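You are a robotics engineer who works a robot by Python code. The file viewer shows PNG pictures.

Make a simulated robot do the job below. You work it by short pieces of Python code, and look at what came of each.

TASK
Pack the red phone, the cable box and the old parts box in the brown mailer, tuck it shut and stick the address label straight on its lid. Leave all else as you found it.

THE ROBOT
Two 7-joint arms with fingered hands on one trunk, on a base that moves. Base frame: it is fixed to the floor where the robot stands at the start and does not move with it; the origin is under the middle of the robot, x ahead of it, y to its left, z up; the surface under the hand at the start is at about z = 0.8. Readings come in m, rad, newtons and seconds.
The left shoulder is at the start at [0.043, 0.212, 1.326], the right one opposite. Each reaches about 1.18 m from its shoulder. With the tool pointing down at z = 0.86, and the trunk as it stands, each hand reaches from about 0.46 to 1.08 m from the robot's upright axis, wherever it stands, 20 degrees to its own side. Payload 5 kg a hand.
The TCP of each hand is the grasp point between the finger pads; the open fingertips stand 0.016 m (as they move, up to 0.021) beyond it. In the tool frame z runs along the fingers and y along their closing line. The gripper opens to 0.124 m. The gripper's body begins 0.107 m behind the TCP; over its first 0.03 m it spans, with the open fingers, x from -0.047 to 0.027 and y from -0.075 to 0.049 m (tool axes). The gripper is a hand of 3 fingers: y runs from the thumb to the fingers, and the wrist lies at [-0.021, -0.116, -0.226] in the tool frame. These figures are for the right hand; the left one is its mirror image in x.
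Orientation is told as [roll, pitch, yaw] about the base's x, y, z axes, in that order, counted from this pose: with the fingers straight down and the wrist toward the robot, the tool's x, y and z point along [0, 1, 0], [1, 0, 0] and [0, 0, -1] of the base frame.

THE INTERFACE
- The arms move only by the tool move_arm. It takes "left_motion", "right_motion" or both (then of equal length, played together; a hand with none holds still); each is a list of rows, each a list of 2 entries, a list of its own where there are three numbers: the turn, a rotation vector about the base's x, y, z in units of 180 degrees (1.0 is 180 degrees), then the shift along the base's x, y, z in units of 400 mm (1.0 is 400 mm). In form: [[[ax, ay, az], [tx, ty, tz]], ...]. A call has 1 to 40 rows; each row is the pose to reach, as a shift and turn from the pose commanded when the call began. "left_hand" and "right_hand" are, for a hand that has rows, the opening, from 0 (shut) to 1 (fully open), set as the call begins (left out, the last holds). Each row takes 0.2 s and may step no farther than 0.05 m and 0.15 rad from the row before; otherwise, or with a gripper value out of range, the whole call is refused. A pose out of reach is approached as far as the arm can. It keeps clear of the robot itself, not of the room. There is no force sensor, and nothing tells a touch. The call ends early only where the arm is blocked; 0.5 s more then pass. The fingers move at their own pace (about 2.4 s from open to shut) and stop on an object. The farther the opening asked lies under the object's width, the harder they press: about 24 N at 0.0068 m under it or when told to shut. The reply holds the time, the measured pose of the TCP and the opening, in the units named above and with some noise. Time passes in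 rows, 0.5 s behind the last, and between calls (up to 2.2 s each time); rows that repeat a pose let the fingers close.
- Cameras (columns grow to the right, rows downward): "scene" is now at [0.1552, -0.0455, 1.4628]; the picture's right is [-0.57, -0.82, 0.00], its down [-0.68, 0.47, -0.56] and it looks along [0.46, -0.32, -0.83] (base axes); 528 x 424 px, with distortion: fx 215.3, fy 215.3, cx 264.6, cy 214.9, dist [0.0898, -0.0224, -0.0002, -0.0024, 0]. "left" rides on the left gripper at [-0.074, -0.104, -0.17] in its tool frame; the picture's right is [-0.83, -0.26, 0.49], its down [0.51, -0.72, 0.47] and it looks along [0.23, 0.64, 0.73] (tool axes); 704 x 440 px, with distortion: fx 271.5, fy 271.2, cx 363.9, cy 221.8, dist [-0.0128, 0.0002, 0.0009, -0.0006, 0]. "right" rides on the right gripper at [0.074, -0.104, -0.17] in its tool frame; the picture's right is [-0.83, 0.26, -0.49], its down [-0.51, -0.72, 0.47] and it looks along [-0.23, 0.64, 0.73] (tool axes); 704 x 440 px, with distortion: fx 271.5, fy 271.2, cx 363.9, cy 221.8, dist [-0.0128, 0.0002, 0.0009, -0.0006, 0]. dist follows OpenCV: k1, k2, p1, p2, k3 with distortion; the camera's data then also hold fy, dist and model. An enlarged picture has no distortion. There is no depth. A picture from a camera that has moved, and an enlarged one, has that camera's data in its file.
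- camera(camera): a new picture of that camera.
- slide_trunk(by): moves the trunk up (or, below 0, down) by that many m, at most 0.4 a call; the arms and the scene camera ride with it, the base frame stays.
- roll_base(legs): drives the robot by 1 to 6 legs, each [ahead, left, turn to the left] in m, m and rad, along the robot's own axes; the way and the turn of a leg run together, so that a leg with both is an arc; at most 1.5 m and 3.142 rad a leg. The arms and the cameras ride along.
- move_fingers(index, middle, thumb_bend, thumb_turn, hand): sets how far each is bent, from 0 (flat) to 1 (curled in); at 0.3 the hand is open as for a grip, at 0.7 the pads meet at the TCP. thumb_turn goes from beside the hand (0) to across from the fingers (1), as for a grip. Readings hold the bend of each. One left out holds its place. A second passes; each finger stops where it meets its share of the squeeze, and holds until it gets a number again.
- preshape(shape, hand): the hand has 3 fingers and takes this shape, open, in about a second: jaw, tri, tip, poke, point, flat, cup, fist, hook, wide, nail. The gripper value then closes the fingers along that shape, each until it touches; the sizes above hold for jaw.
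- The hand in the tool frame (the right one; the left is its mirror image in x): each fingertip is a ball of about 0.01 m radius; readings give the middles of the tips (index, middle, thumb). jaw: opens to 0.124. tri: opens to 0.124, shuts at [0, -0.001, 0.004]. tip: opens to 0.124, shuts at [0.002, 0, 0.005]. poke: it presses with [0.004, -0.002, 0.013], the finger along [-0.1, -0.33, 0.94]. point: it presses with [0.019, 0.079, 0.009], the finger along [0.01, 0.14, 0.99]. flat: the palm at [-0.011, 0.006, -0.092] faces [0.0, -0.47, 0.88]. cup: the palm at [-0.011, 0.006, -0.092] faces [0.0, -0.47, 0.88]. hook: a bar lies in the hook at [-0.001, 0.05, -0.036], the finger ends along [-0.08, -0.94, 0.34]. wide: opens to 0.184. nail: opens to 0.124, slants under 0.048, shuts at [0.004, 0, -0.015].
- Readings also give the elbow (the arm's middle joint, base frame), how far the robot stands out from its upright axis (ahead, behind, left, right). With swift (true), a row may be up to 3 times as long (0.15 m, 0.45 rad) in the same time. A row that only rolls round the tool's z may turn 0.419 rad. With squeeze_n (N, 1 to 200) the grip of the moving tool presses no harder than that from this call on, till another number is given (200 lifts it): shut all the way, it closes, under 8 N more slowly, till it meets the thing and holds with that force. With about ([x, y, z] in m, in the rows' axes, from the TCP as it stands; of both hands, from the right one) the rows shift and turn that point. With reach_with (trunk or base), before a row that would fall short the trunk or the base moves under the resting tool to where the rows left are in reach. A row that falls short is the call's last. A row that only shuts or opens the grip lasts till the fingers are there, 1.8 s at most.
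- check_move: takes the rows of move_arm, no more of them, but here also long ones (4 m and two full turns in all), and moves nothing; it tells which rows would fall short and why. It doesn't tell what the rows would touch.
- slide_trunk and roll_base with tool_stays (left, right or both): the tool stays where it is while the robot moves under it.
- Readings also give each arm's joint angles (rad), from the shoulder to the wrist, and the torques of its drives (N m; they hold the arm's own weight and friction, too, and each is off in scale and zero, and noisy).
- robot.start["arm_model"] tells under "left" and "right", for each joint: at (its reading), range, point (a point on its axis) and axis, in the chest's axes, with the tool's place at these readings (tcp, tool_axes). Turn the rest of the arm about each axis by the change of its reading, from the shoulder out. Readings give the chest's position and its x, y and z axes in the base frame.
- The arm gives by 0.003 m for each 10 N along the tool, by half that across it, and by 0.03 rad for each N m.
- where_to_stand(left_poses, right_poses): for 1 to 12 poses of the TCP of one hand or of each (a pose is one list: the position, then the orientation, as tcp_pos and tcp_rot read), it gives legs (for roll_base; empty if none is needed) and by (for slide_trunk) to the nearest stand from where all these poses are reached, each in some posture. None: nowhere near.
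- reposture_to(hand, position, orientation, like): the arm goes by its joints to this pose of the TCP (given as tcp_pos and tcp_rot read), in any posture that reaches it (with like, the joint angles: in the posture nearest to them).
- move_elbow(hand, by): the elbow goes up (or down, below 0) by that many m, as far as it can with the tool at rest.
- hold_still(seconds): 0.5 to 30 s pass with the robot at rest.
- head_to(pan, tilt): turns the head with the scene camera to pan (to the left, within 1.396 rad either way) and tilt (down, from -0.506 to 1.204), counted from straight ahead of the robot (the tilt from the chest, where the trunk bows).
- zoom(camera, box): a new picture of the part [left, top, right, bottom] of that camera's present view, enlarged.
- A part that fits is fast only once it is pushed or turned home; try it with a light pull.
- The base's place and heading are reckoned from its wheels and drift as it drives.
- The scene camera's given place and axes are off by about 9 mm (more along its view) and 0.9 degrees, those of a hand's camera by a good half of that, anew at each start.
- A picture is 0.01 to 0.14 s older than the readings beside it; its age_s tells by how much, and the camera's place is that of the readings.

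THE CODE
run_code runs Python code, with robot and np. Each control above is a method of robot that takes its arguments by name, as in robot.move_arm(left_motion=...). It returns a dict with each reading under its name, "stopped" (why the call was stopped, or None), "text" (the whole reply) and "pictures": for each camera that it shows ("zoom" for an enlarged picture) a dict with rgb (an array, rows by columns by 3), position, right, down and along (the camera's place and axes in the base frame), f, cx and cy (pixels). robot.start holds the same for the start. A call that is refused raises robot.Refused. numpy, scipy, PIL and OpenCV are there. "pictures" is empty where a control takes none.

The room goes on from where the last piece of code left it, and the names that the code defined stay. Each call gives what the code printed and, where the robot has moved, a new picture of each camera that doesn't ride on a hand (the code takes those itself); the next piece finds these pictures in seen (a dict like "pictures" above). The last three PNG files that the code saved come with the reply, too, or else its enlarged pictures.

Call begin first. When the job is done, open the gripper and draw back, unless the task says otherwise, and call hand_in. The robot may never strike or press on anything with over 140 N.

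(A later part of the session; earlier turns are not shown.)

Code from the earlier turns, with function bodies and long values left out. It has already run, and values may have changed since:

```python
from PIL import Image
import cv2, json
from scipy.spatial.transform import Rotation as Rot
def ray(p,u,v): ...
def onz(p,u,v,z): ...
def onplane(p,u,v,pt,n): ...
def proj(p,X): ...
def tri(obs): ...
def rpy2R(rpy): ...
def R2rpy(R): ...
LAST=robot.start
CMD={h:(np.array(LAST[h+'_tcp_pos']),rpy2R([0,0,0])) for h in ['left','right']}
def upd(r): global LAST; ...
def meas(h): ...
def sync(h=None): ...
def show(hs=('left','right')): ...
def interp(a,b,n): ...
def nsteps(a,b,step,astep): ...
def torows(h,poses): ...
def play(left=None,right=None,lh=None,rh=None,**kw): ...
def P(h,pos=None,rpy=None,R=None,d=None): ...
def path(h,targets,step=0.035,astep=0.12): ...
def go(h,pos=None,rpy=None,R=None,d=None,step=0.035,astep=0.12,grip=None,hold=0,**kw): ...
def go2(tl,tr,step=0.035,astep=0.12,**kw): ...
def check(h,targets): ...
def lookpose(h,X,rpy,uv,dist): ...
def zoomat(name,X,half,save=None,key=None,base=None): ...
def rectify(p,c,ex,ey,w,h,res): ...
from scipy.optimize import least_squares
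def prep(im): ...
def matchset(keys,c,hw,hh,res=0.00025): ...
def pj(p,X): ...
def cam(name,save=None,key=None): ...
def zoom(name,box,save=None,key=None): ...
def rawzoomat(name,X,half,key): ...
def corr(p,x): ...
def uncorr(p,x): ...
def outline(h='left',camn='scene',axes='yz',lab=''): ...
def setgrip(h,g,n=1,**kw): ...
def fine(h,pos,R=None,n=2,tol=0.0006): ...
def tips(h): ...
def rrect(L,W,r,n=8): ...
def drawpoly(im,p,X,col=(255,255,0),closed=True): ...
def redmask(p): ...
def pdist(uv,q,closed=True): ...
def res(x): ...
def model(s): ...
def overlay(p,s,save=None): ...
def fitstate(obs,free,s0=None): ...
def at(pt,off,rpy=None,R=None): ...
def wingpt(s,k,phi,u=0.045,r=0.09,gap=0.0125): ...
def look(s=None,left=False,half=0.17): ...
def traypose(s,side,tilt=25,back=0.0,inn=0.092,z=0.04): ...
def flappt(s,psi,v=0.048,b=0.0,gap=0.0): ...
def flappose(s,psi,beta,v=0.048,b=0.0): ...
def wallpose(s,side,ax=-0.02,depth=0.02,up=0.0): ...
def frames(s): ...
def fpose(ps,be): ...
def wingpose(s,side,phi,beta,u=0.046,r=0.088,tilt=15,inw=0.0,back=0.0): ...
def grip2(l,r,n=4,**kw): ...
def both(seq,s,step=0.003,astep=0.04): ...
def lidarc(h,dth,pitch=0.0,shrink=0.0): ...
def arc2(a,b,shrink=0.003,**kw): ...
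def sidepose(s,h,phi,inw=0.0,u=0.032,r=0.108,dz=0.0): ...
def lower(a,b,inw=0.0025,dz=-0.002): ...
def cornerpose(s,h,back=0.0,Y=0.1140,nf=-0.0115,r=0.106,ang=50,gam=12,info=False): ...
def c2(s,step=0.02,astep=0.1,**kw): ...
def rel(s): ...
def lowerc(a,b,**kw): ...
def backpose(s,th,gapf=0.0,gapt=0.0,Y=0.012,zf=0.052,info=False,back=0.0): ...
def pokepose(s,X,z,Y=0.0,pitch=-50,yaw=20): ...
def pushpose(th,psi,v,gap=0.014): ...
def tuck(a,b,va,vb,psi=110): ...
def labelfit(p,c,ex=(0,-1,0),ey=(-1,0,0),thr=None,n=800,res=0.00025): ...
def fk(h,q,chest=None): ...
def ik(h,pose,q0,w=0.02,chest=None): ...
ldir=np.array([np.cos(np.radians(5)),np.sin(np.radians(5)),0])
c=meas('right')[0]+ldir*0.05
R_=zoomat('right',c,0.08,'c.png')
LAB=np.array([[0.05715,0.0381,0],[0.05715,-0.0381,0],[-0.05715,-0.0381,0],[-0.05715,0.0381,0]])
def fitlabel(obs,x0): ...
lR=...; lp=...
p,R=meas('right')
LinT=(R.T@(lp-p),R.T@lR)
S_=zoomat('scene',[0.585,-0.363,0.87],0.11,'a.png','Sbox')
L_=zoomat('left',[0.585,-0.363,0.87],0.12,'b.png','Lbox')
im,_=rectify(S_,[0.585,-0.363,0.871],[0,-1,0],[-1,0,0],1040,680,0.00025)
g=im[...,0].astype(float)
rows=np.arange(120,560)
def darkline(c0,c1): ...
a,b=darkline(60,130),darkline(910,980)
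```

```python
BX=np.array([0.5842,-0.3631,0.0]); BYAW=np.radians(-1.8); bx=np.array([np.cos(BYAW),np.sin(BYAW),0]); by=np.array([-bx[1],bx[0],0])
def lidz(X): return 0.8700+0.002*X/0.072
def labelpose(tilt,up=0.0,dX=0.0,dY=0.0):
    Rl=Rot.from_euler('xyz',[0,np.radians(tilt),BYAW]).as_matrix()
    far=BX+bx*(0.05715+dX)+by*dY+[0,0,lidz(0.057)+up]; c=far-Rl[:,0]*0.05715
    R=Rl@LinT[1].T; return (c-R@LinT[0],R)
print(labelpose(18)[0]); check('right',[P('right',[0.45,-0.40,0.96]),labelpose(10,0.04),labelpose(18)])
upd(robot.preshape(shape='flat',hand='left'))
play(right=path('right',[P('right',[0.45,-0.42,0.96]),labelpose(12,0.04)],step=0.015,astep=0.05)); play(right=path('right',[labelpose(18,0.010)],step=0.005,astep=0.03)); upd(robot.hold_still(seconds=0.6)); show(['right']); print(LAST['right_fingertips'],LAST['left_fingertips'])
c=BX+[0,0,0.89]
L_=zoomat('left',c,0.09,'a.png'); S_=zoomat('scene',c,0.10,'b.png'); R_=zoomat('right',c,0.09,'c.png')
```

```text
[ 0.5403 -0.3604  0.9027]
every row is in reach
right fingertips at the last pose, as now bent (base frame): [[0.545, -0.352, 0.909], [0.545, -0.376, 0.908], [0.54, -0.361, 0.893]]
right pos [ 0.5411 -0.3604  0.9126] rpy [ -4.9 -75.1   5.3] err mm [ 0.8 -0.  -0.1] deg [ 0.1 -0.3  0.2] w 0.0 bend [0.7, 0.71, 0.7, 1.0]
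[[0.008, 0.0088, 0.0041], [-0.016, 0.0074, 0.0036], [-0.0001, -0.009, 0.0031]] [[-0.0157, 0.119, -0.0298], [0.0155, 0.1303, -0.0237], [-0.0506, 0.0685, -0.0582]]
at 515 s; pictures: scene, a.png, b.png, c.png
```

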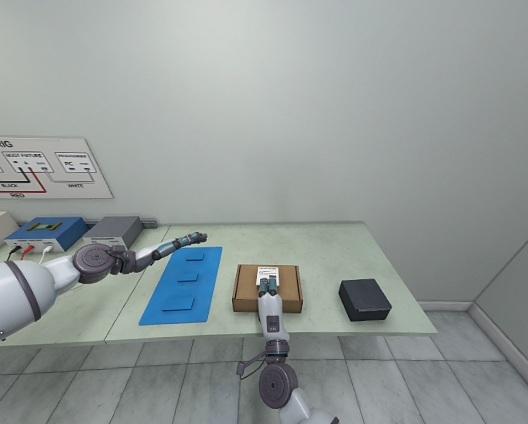

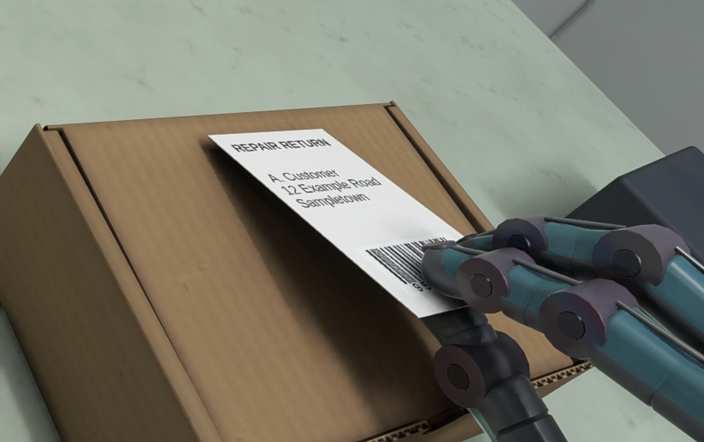

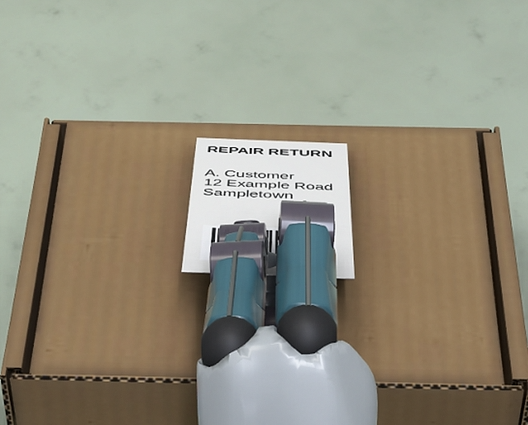

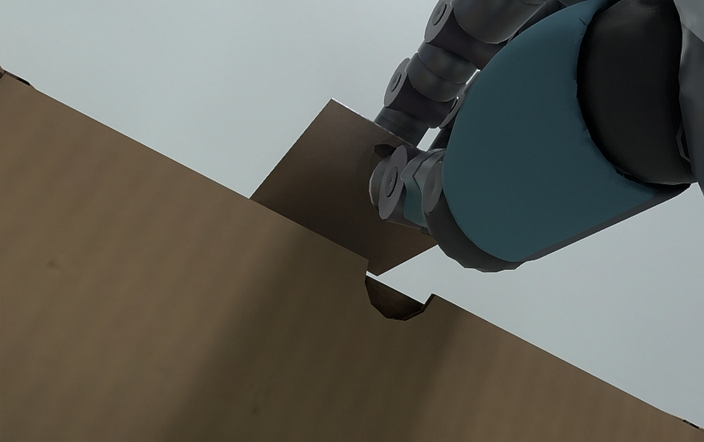

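```python
lp,lR=fitlabel([(L_,0,208,135),(L_,1,324,129),(L_,3,418,318),(S_,0,196,137),(S_,1,347,143),(S_,3,181,272),(S_,2,355,279)],[0.587,-0.363,0.9,0,0.3,-0.03])
print(LAB@lR.T+lp)
Bs=[]
for n,a,b in [('lid BL',(67,123),(61,129)),('lid BR',(475,131),(387,105)),('box BL',(46,118),(37,124)),('box BR',(497,126),(394,101))]:
    X,e=tri([(S_,*a),(L_,*b)]); Bs.append(X); print(n,X,e)
p,R=meas('right'); print(R.T@(lp-p),LinT[0],np.degrees(Rot.from_matrix((R.T@lR)@LinT[1].T).as_rotvec()))
```

```text
label [ 0.5851 -0.3635  0.898 ] [ 0.84 17.92 -2.34] rms mm 0.23
[[ 0.6411 -0.3276  0.881 ]
 [ 0.6377 -0.4038  0.8799]
 [ 0.529  -0.3993  0.9151]
 [ 0.5325 -0.3232  0.9161]]
lid BL [ 0.6574 -0.2604  0.8737] [0.0002 0.0002]
lid BR [ 0.6488 -0.4696  0.8764] [0.0005 0.0005]
box BL [ 0.6604 -0.2494  0.8744] [0.0001 0.0001]
box BR [ 0.6526 -0.4815  0.8749] [0.0001 0.0001]
[-0.0032 -0.0029  0.0462] [-0.0029 -0.0008  0.0486] [ 0.2192 -0.7435  0.9739]
at 515 s; pictures: none, as the robot has not moved
```

```python
p,R=CMD['right']; Q=Rot.from_euler('xz',[-0.7,0.4],degrees=True).as_matrix()
play(right=path('right',[(lp+Q@(p-lp),Q@R)],step=0.003))
FL=np.array(LAST['left_fingertips']); MID=FL[1]
PIN=np.array([0.6394+0.001,-0.3657,0])-bx*0.007
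def flatpose(xy,z,yaw=-92,pitch=8): return at([xy[0],xy[1],z],MID,[0,pitch,yaw])
print(flatpose(PIN,0.886)[0]+FL@flatpose(PIN,0.886)[1].T); check('left',[flatpose(PIN+[0.01,0.1,0],0.96),flatpose(PIN,0.92),flatpose(PIN,0.885)])
go('right',d=[0,0,-0.0068],step=0.0015,hold=2); show(['right'])
play(left=path('left',[flatpose(PIN+[0.01,0.1,0],0.96),flatpose(PIN,0.905)],step=0.02)); upd(robot.hold_still(seconds=0.5)); show(['left']); print(tips('left'))
L_=zoomat('left',c+[0.02,0,-0.01],0.08,'a.png'); S_=zoomat('scene',c,0.10,'b.png'); R_=zoomat('right',c,0.09,'c.png')
```

```text
[[ 0.6026 -0.3541  0.8936]
 [ 0.6334 -0.3655  0.886 ]
 [ 0.5693 -0.3068  0.9288]]
every row is in reach
left fingertips at the last pose, as now bent (base frame): [[0.603, -0.353, 0.894], [0.633, -0.365, 0.887], [0.569, -0.306, 0.929]]
right pos [ 0.5396 -0.3614  0.905 ] rpy [ -6.9 -74.9   7.7] err mm [-0.6 -0.9 -0.9] deg [ 0.2 -0.3  0.2] w 0.0 bend [0.71, 0.71, 0.7, 1.0]
left pos [ 0.6214 -0.2316  0.9015] rpy [ -0.1   7.7 -91.9] err mm [-1.1  1.1  1.8] deg [-0.3  0.1  0.1] w 0.0 bend [0.0, 0.0, 0.7, 0.0]
[[ 0.6017 -0.3529  0.915 ]
 [ 0.6325 -0.3643  0.9074]
 [ 0.5684 -0.3056  0.9501]]
at 523 s; pictures: scene, a.png, b.png, c.png
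```

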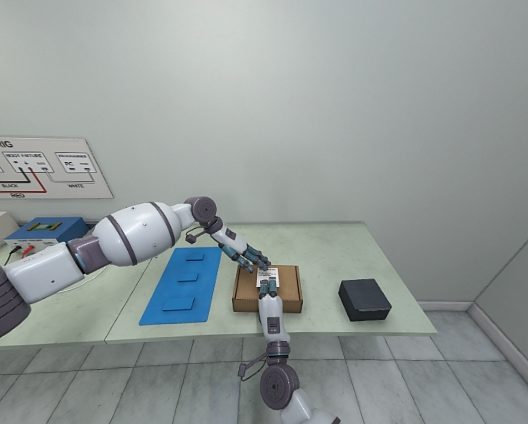

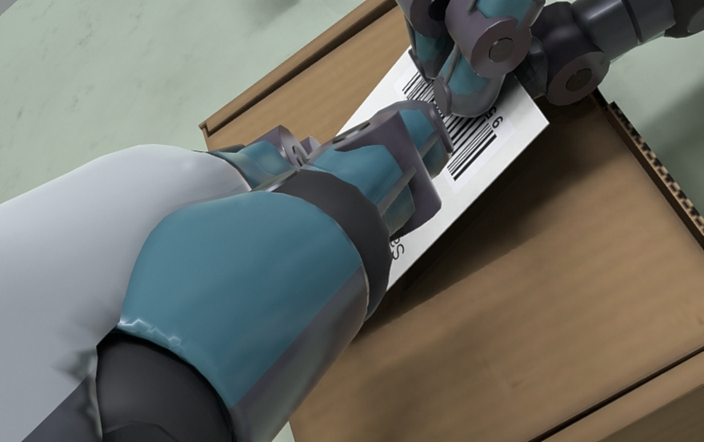

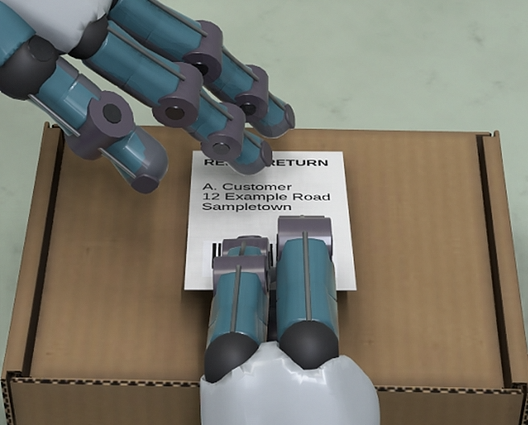

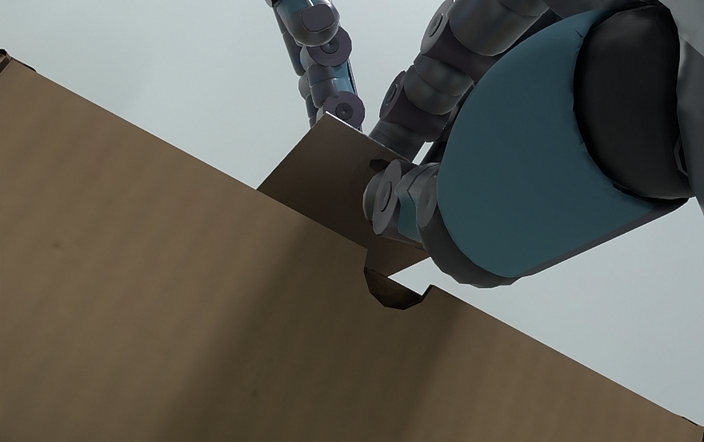

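```python
def flatpose(xy,z,yaw=-92,pitch=8,roll=20): return at([xy[0],xy[1],z],MID,R=Rot.from_euler('y',roll,degrees=True).as_matrix()@rpy2R(np.radians([0,pitch,yaw])))
print(flatpose(PIN,0.886)[0]+FL@flatpose(PIN,0.886)[1].T)
play(left=path('left',[flatpose(PIN,0.905)],step=0.01,astep=0.06)); upd(robot.hold_still(seconds=0.5))
S_=zoomat('scene',[0.59,-0.364,0.885],0.06); Image.fromarray(cv2.resize(S_['rgb'],None,fx=2,fy=2,interpolation=cv2.INTER_CUBIC)).save('b.png'); L_=zoomat('left',c+[0.02,0,-0.01],0.08,'a.png')
```

```text
[[ 0.607  -0.3541  0.9037]
 [ 0.6334 -0.3655  0.886 ]
 [ 0.5878 -0.3068  0.9481]]
at 525 s; pictures: scene, b.png, a.png
```

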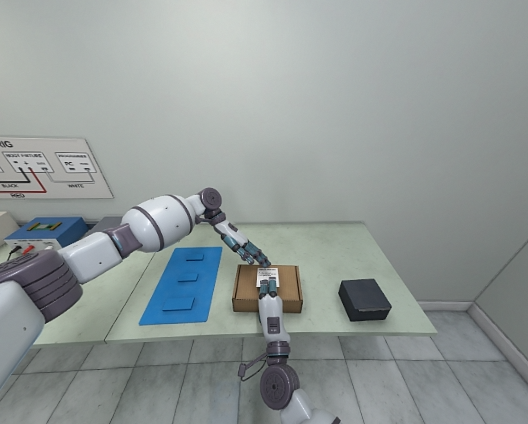

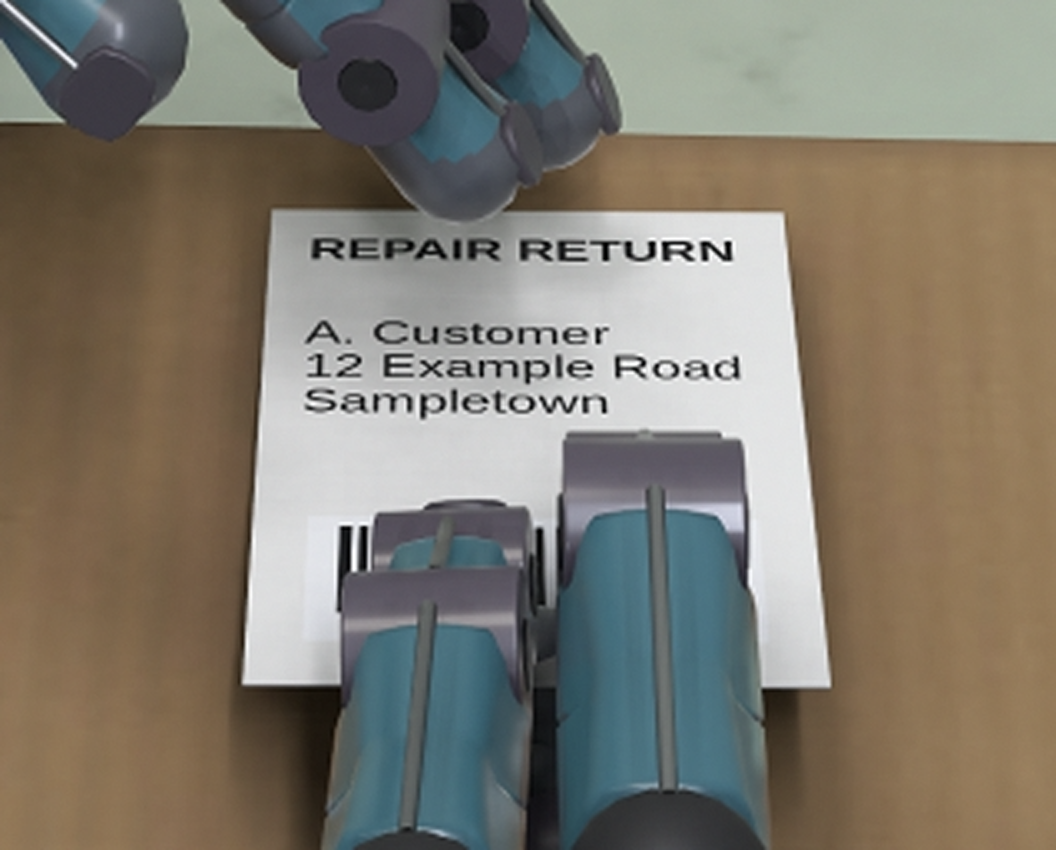

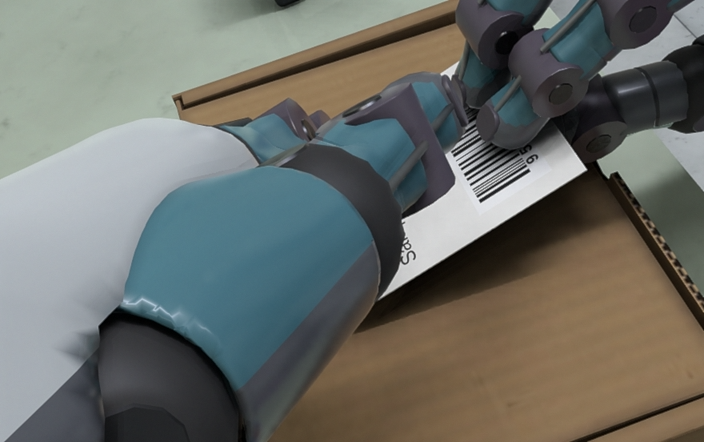

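```python
def sub(u,v): return (u/2-0.25,v/2-0.25)
lp,lR=fitlabel([(S_,0,*sub(272,210)),(S_,1,*sub(784,212)),(S_,3,*sub(242,685)),(S_,2,*sub(831,688)),(L_,3,587,169)],[0.587,-0.363,0.9,0,0.3,-0.03])
print(LAB@lR.T+lp)
a,b=onz(S_,*sub(0,122),0.8745),onz(S_,*sub(1056,142),0.8745); print(a,b,np.degrees(np.arctan2(b[0]-a[0],a[1]-b[1])))
```

```text
label [ 0.5858 -0.3629  0.8906] [-0.14 16.92 -0.67] rms mm 0.34
[[ 0.6409 -0.3254  0.8739]
 [ 0.6401 -0.4016  0.8741]
 [ 0.5307 -0.4003  0.9073]
 [ 0.5316 -0.3241  0.9071]]
[ 0.6581 -0.2841  0.8745] [ 0.6528 -0.4431  0.8745] -1.8830765790836943
at 525 s; pictures: none, as the robot has not moved
```

```python
go('right',d=[0,0,0.003],step=0.0015)
p,R=CMD['right']; Q=Rot.from_euler('z',-1.1,degrees=True).as_matrix(); lc=lp+[0,0,0.003]
play(right=interp(CMD['right'],(lc+Q@(p-lc),Q@R),3))
go('right',d=[0,0,-0.0025],step=0.0012,hold=3); show(['right'])
def labelcorners(p,guess):
    # refine the label's four corners from its bright edges
    g=cv2.GaussianBlur(p['rgb'][...,2].astype(np.float32),(0,0),0.7); uv=proj(p,guess); lines=[]
    for i in range(4):
        a,b=uv[i],uv[(i+1)%4]; d=(b-a)/np.linalg.norm(b-a); n=np.array([d[1],-d[0]]); 
        if n@(a-uv.mean(0))<0: n=-n
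        P_=[]
        for t in np.linspace(0.04,0.96,60):
            q=a+(b-a)*t; ss=np.arange(-9,9.01,0.25); xy=(q+ss[:,None]*n).astype(np.float32)
            v=cv2.remap(g,xy[:,0][None],xy[:,1][None],cv2.INTER_LINEAR)[0]; dv=-np.gradient(v); k=dv.argmax()
            if 8<k<len(ss)-9 and v[k-8]>150 and v[k+8]<115:
                w=np.clip(dv[k-6:k+7],0,None); P_.append(q+n*(w@ss[k-6:k+7])/w.sum())
        l=cv2.fitLine(np.array(P_,np.float32),cv2.DIST_WELSCH,0.5,0.01,0.01).ravel(); lines.append(l)
    out=[]
    for i in range(4):
        l1,l2=lines[i-1],lines[i]; t=np.linalg.solve(np.stack([l1[:2],-l2[:2]],1),l2[2:]-l1[2:]); out.append(l1[2:]+t[0]*l1[:2])
    return np.array(out)
S_=zoomat('scene',[0.59,-0.364,0.885],0.06); Image.fromarray(cv2.resize(S_['rgb'],None,fx=2,fy=2,interpolation=cv2.INTER_CUBIC)).save('b.png')
cs=labelcorners(S_,(LAB@lR.T)@Q.T+lp); print(cs*2+0.5)
lp2,lR2=fitlabel([(S_,i,*cs[i]) for i in range(4)],[0.587,-0.363,0.9,0,0.3,-0.03]); print(LAB@lR2.T+lp2)
```

```text
right pos [ 0.5403 -0.36    0.9056] rpy [ -7.8 -74.9   7.3] err mm [-0.  -0.4 -0.8] deg [-0.  -0.2  0. ] w 0.0 bend [0.71, 0.71, 0.7, 1.0]
[[275.6201 206.3946]
 [787.1461 217.7866]
 [817.8854 686.7908]
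 [228.2594 674.3749]]
label [ 0.5874 -0.3624  0.8893] [ 0.26 17.49 -1.7 ] rms mm 0.04
[[ 0.6431 -0.3259  0.8723]
 [ 0.6407 -0.4021  0.872 ]
 [ 0.5317 -0.3989  0.9064]
 [ 0.5341 -0.3227  0.9067]]
at 527 s; pictures: scene, b.png
```

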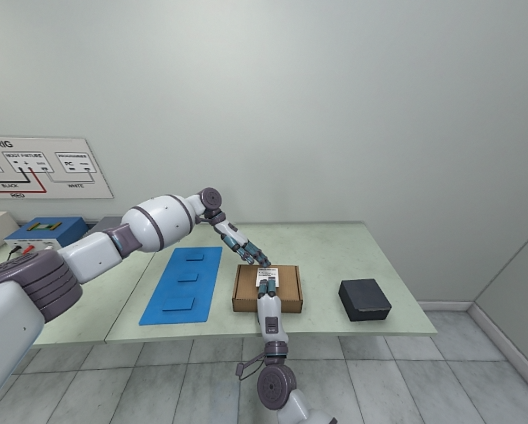

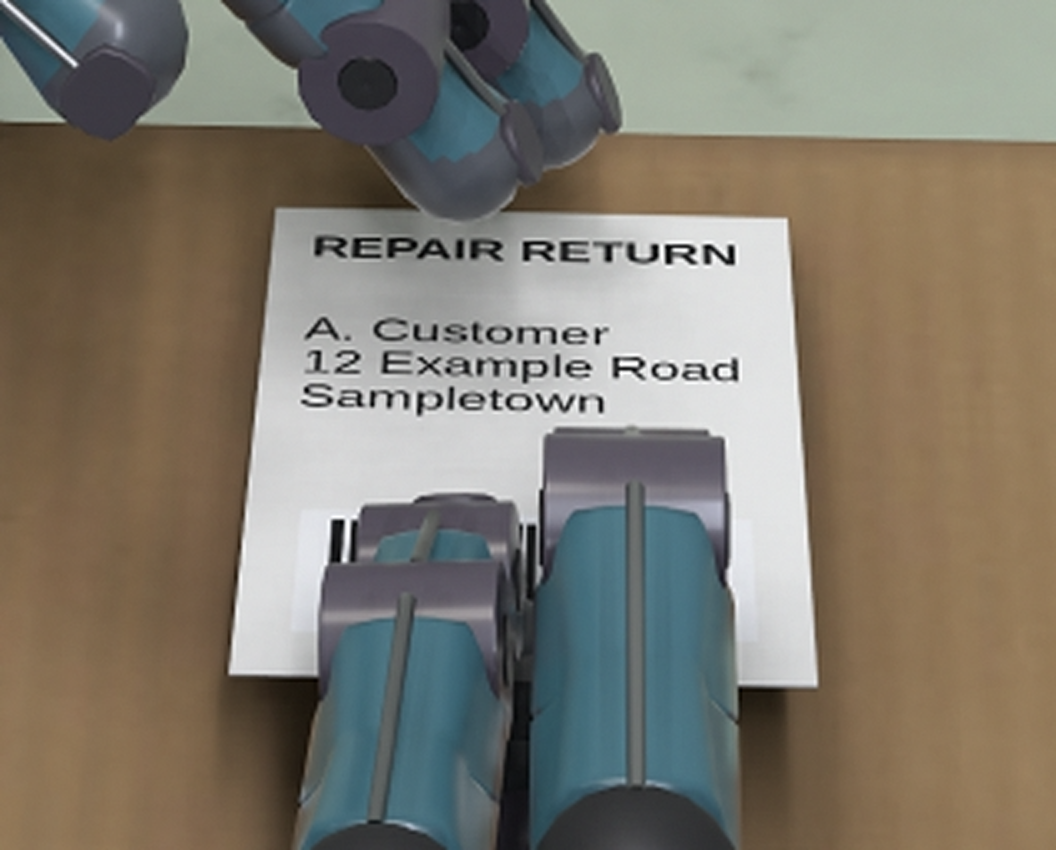

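```python
PIN=np.array([0.635,-0.3645,0])
play(left=path('left',[flatpose(PIN,0.890)],step=0.004)); upd(robot.hold_still(seconds=0.5)); print(tips('left')[1])
for zc in [0.887,0.885,0.883,0.8815,0.880]:
    play(left=[flatpose(PIN,zc)]*2); t=tips('left')[1]; print(zc,t,LAST['left_fingertips'][1],np.round((meas('left')[0]-CMD['left'][0])*1000,1))
    if t[2]-zc>0.0048: break
S_=zoomat('scene',[0.59,-0.364,0.885],0.06); Image.fromarray(cv2.resize(S_['rgb'],None,fx=2,fy=2,interpolation=cv2.INTER_CUBIC)).save('b.png'); L_=zoomat('left',c+[0.02,0,-0.01],0.08,'a.png')
```

```text
[ 0.6348 -0.3646  0.8911]
0.887 [ 0.635  -0.3651  0.8881] [0.0155, 0.1303, -0.0237] [ 0.1 -0.6  1.5]
0.885 [ 0.6352 -0.3624  0.8854] [0.0155, 0.1303, -0.0237] [0.3 2.1 0.6]
0.883 [ 0.6354 -0.3632  0.8839] [0.0155, 0.1303, -0.0237] [0.1 1.3 1. ]
0.8815 [ 0.6346 -0.3658  0.8834] [0.0145, 0.1324, -0.0235] [0.5 0.7 1.5]
0.88 [ 0.6362 -0.3655  0.8827] [0.0146, 0.1326, -0.0247] [1.6 1.3 0.9]
at 533 s; pictures: scene, b.png, a.png
```

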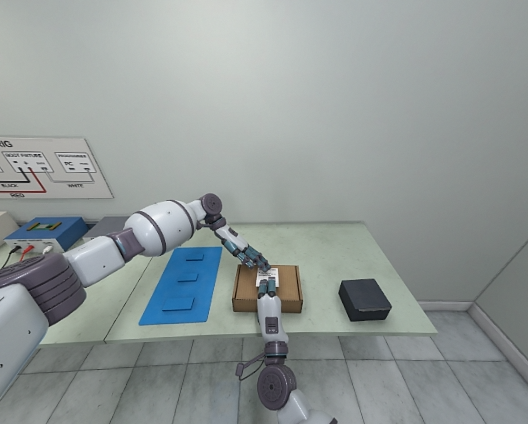

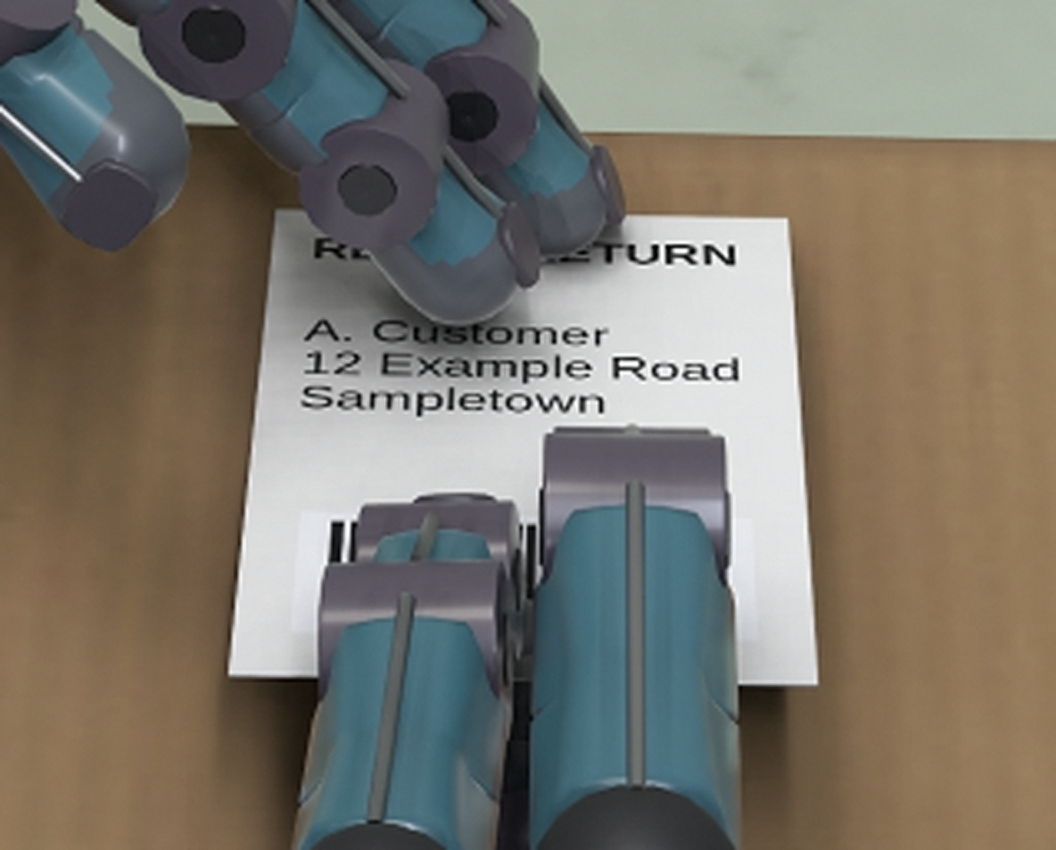

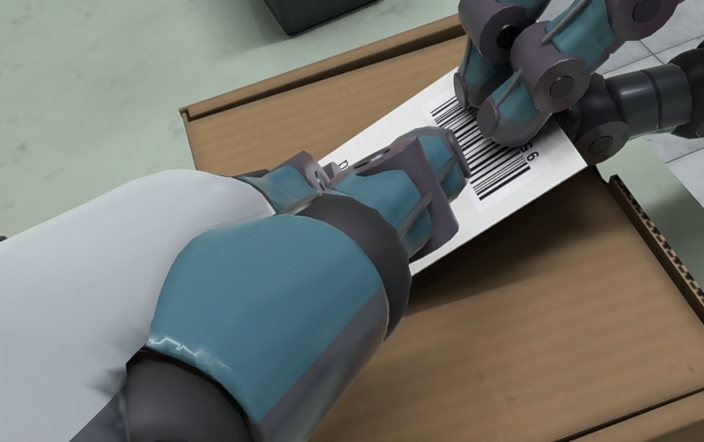

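```python
play(left=[flatpose(PIN,0.8785)]*2); print(tips('left')[1],LAST['left_fingertips'][1])
r=upd(robot.move_fingers(index=0.62,middle=0.62,hand='right')); print(r['stopped'],tips('right'),LAST['right_bend'])
S_=zoomat('scene',[0.59,-0.364,0.885],0.06); Image.fromarray(cv2.resize(S_['rgb'],None,fx=2,fy=2,interpolation=cv2.INTER_CUBIC)).save('b.png'); L_=zoomat('left',c+[0.0,0,-0.01],0.08,'a.png'); R_=zoomat('right',c,0.09,'c.png')
```

```text
[ 0.6362 -0.3646  0.8828] [0.0153, 0.1315, -0.0243]
None [[ 0.548  -0.3522  0.9217]
 [ 0.5486 -0.3743  0.9242]
 [ 0.5407 -0.3605  0.8962]] [0.65, 0.64, 0.71, 1.0]
at 535 s; pictures: scene, b.png, a.png, c.png
```

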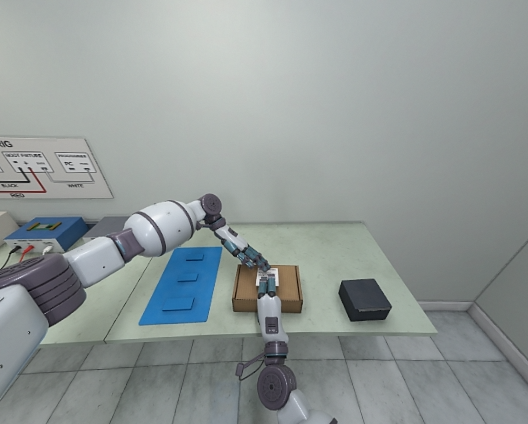

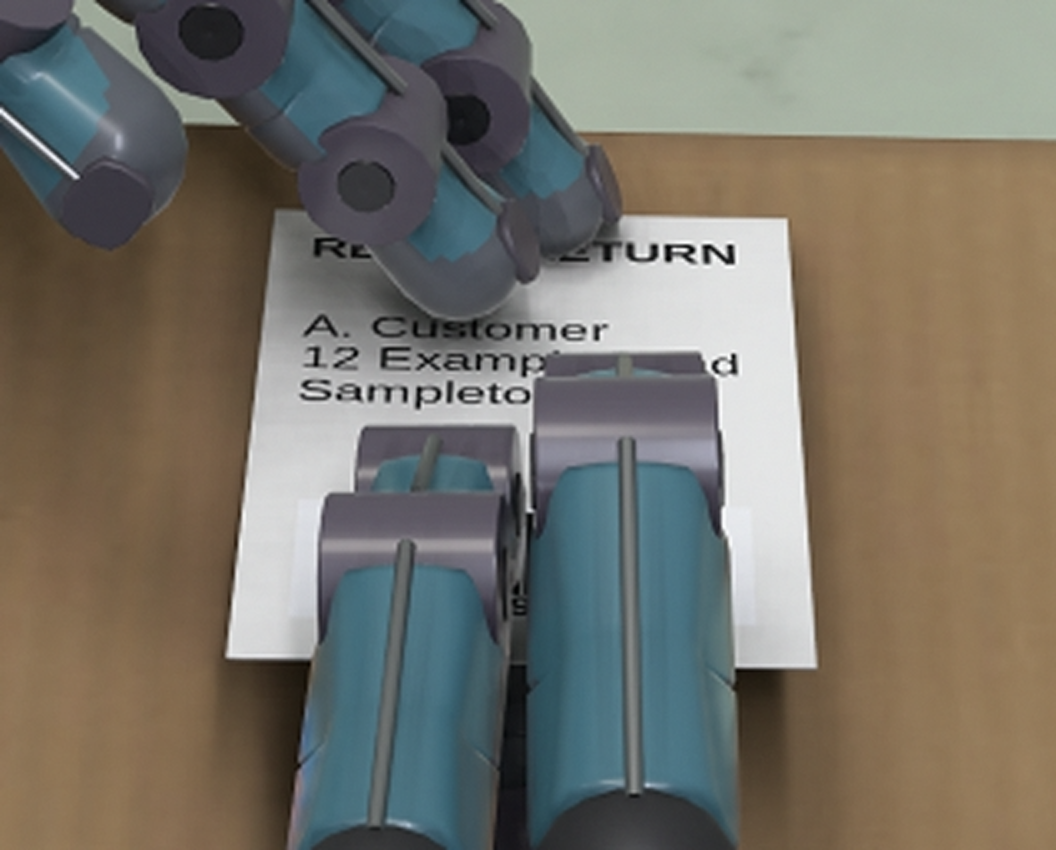

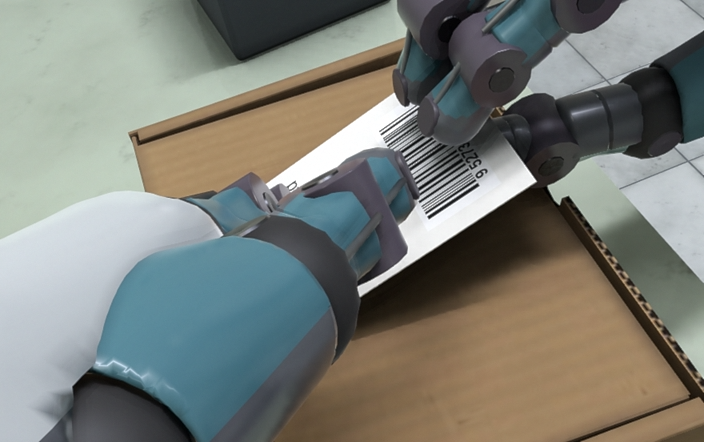

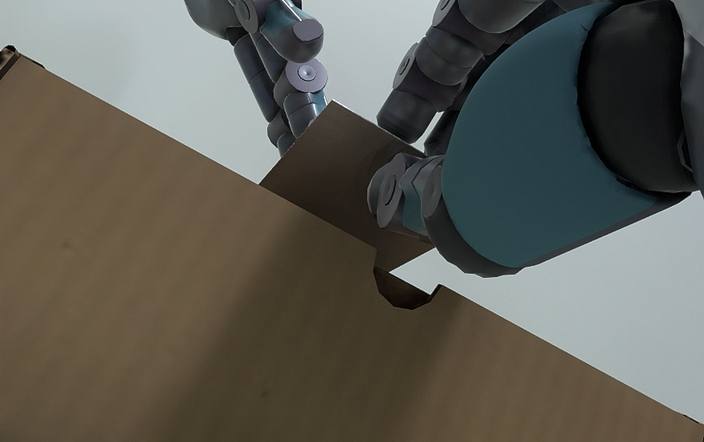

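```python
n=6; play(left=interp(CMD['left'],flatpose(PIN,0.878),n),right=interp(CMD['right'],P('right',d=-bx*0.008+[0,0,-0.003]),n)); upd(robot.hold_still(seconds=0.5)); show(); print(tips('right')[2],tips('left')[1])
S_=zoomat('scene',[0.59,-0.364,0.885],0.06); Image.fromarray(cv2.resize(S_['rgb'],None,fx=2,fy=2,interpolation=cv2.INTER_CUBIC)).save('b.png'); L_=zoomat('left',c+[0.0,0,-0.01],0.08,'a.png')
```

```text
left pos [ 0.6238 -0.2325  0.8792] rpy [-20.2   6.  -94.4] err mm [ 0.8 -0.8  2.5] deg [-0.9  0.1  0.2] w 0.0 bend [0.0, 0.0, 0.7, 0.0]
right pos [ 0.5321 -0.36    0.9028] rpy [ -7.8 -74.9   7.2] err mm [-0.2 -0.6 -0.6] deg [-0.  -0.3 -0.1] w 0.0149 bend [0.64, 0.64, 0.72, 1.0]
[ 0.5328 -0.3604  0.8933] [ 0.6361 -0.3658  0.8836]
at 537 s; pictures: scene, b.png, a.png
```

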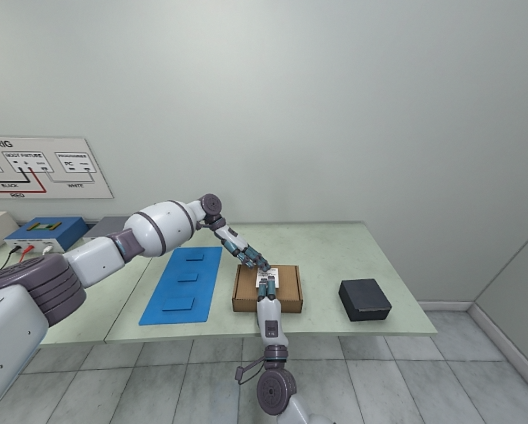

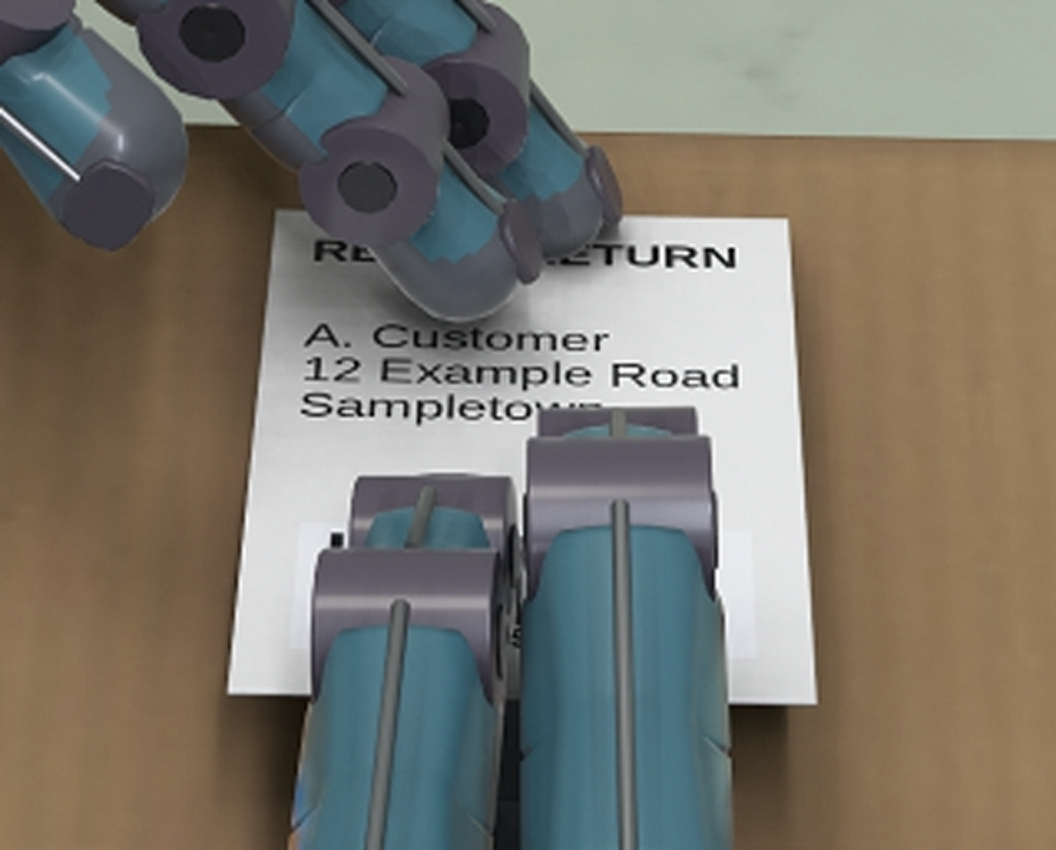

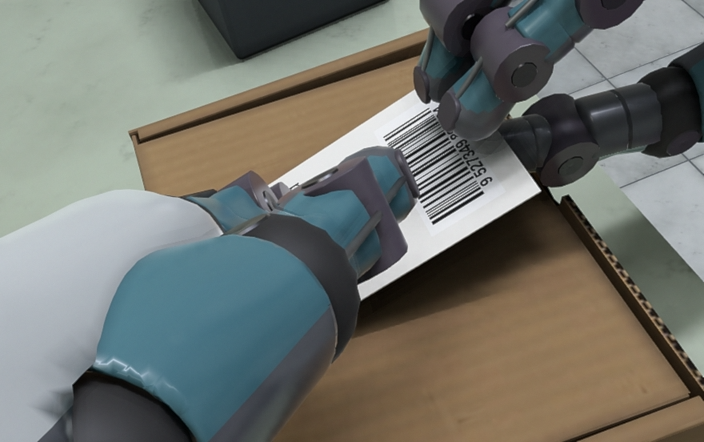

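```python
rp=interp(CMD['right'],P('right',d=-bx*0.010+[0,0,-0.004]),7); rp+=interp(rp[-1],(rp[-1][0]-bx*0.02,rp[-1][1]),10)
play(left=interp(CMD['left'],flatpose(PIN,0.877),len(rp)),right=rp); upd(robot.hold_still(seconds=0.5)); show(); print(tips('right')[2],tips('left')[1])
go('right',d=[-0.04,0,0.02],step=0.015,hold=1)
S_=zoomat('scene',[0.585,-0.364,0.872],0.085); Image.fromarray(cv2.resize(S_['rgb'],None,fx=2,fy=2,interpolation=cv2.INTER_CUBIC)).save('b.png'); L_=zoomat('left',c+[0.0,0,-0.01],0.08,'a.png')
```

```text
left pos [ 0.6253 -0.2316  0.8779] rpy [-20.1   6.4 -94.7] err mm [2.3 0.1 2.2] deg [-0.4  0.  -0. ] w 0.0 bend [0.0, 0.0, 0.7, 0.0]
right pos [ 0.5026 -0.3589  0.9007] rpy [ -7.8 -74.9   7.2] err mm [ 0.3 -0.5  1.3] deg [-0.  -0.3 -0.1] w 0.0162 bend [0.62, 0.62, 0.72, 1.0]
[ 0.5033 -0.3593  0.8912] [ 0.6375 -0.3656  0.8812]
at 543 s; pictures: scene, b.png, a.png
```

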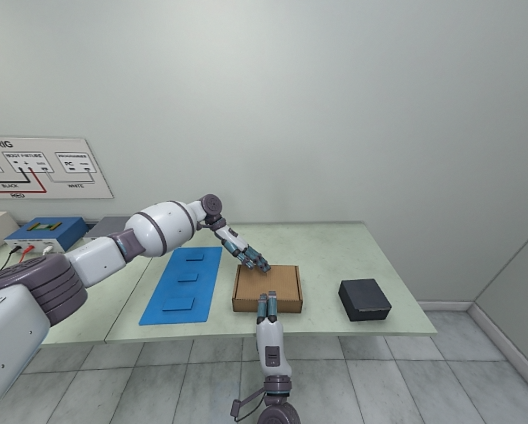

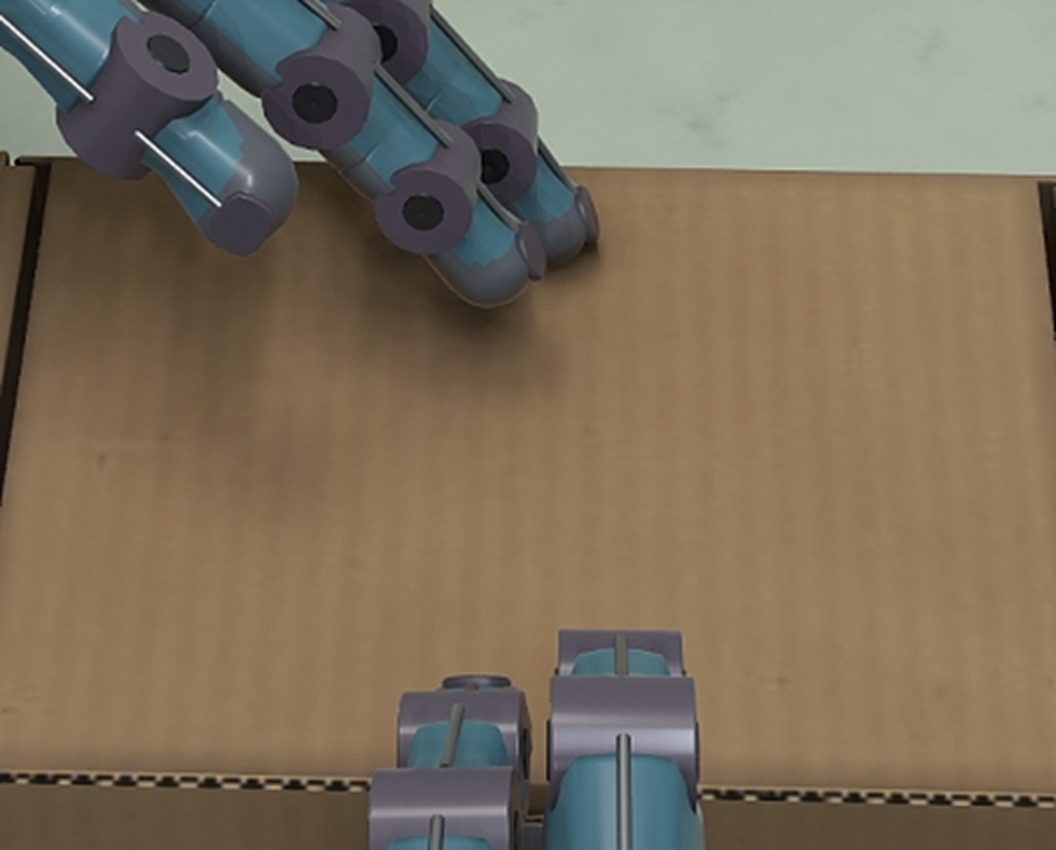

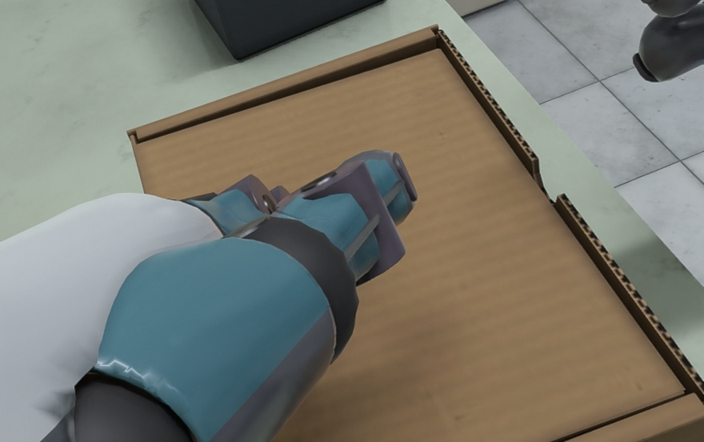

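```python
cam('right','c.png')
go('left',d=[0,0,0.008],step=0.001); go('left',d=[0,0.0,0.03],step=0.01,hold=3)
S_=zoomat('scene',[0.585,-0.364,0.872],0.12,'b.png'); L_=cam('left','a.png')
```

```text
at 546 s; pictures: scene, c.png, b.png, a.png
```

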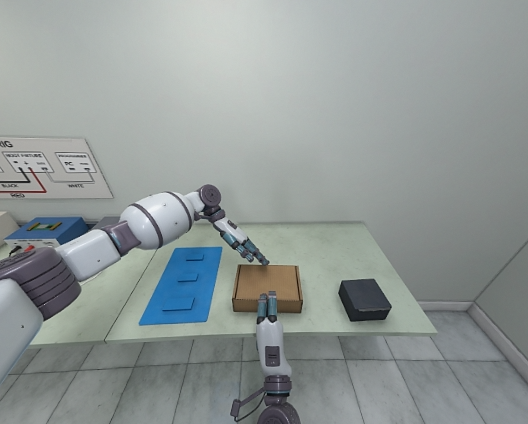

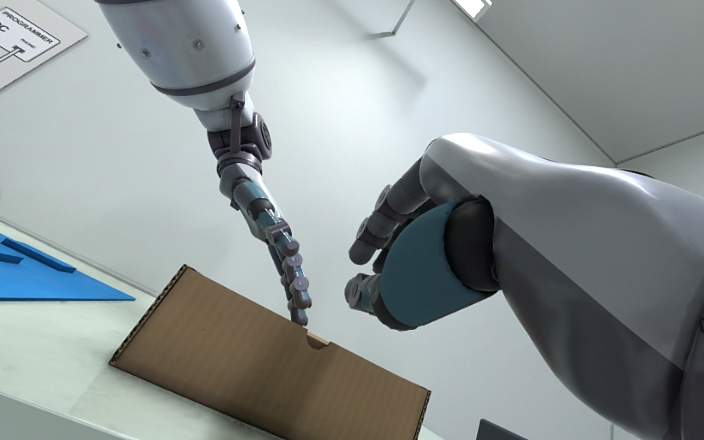

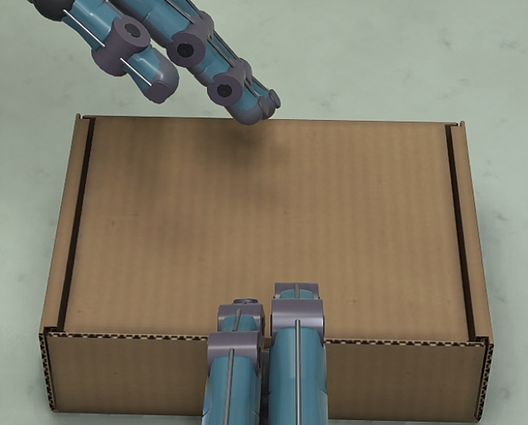

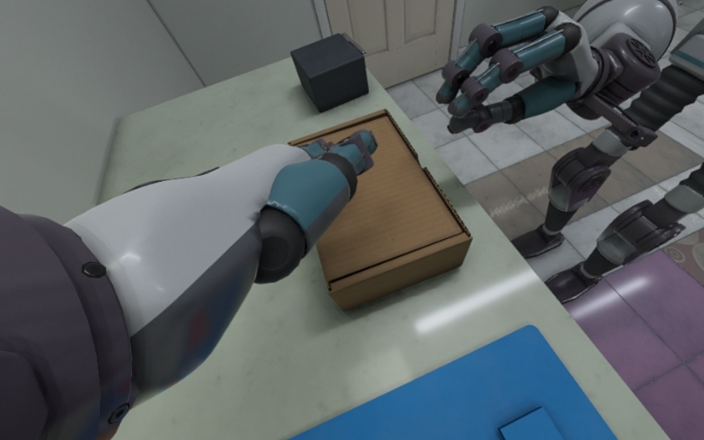

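```python
go('left',d=[0,0.05,0.06]); upd(robot.preshape(shape='jaw',hand='left'))
go('right',d=[-0.02,-0.20,0.08])
ims=[]
for pan,tilt in [(0,1.2),(0.8,1.0),(-0.8,1.0),(0,0.6)]:
    upd(robot.head_to(pan=pan,tilt=tilt)); ims.append(cam('scene')['rgb'])
Image.fromarray(np.vstack([np.hstack(ims[:2]),np.hstack(ims[2:])])).save('a.png')
cam('left','b.png'); zoomat('scene',[0.7,-0.364,0.83],0.28,'c.png')
```

```text
at 557 s; pictures: scene, a.png, b.png, c.png
```

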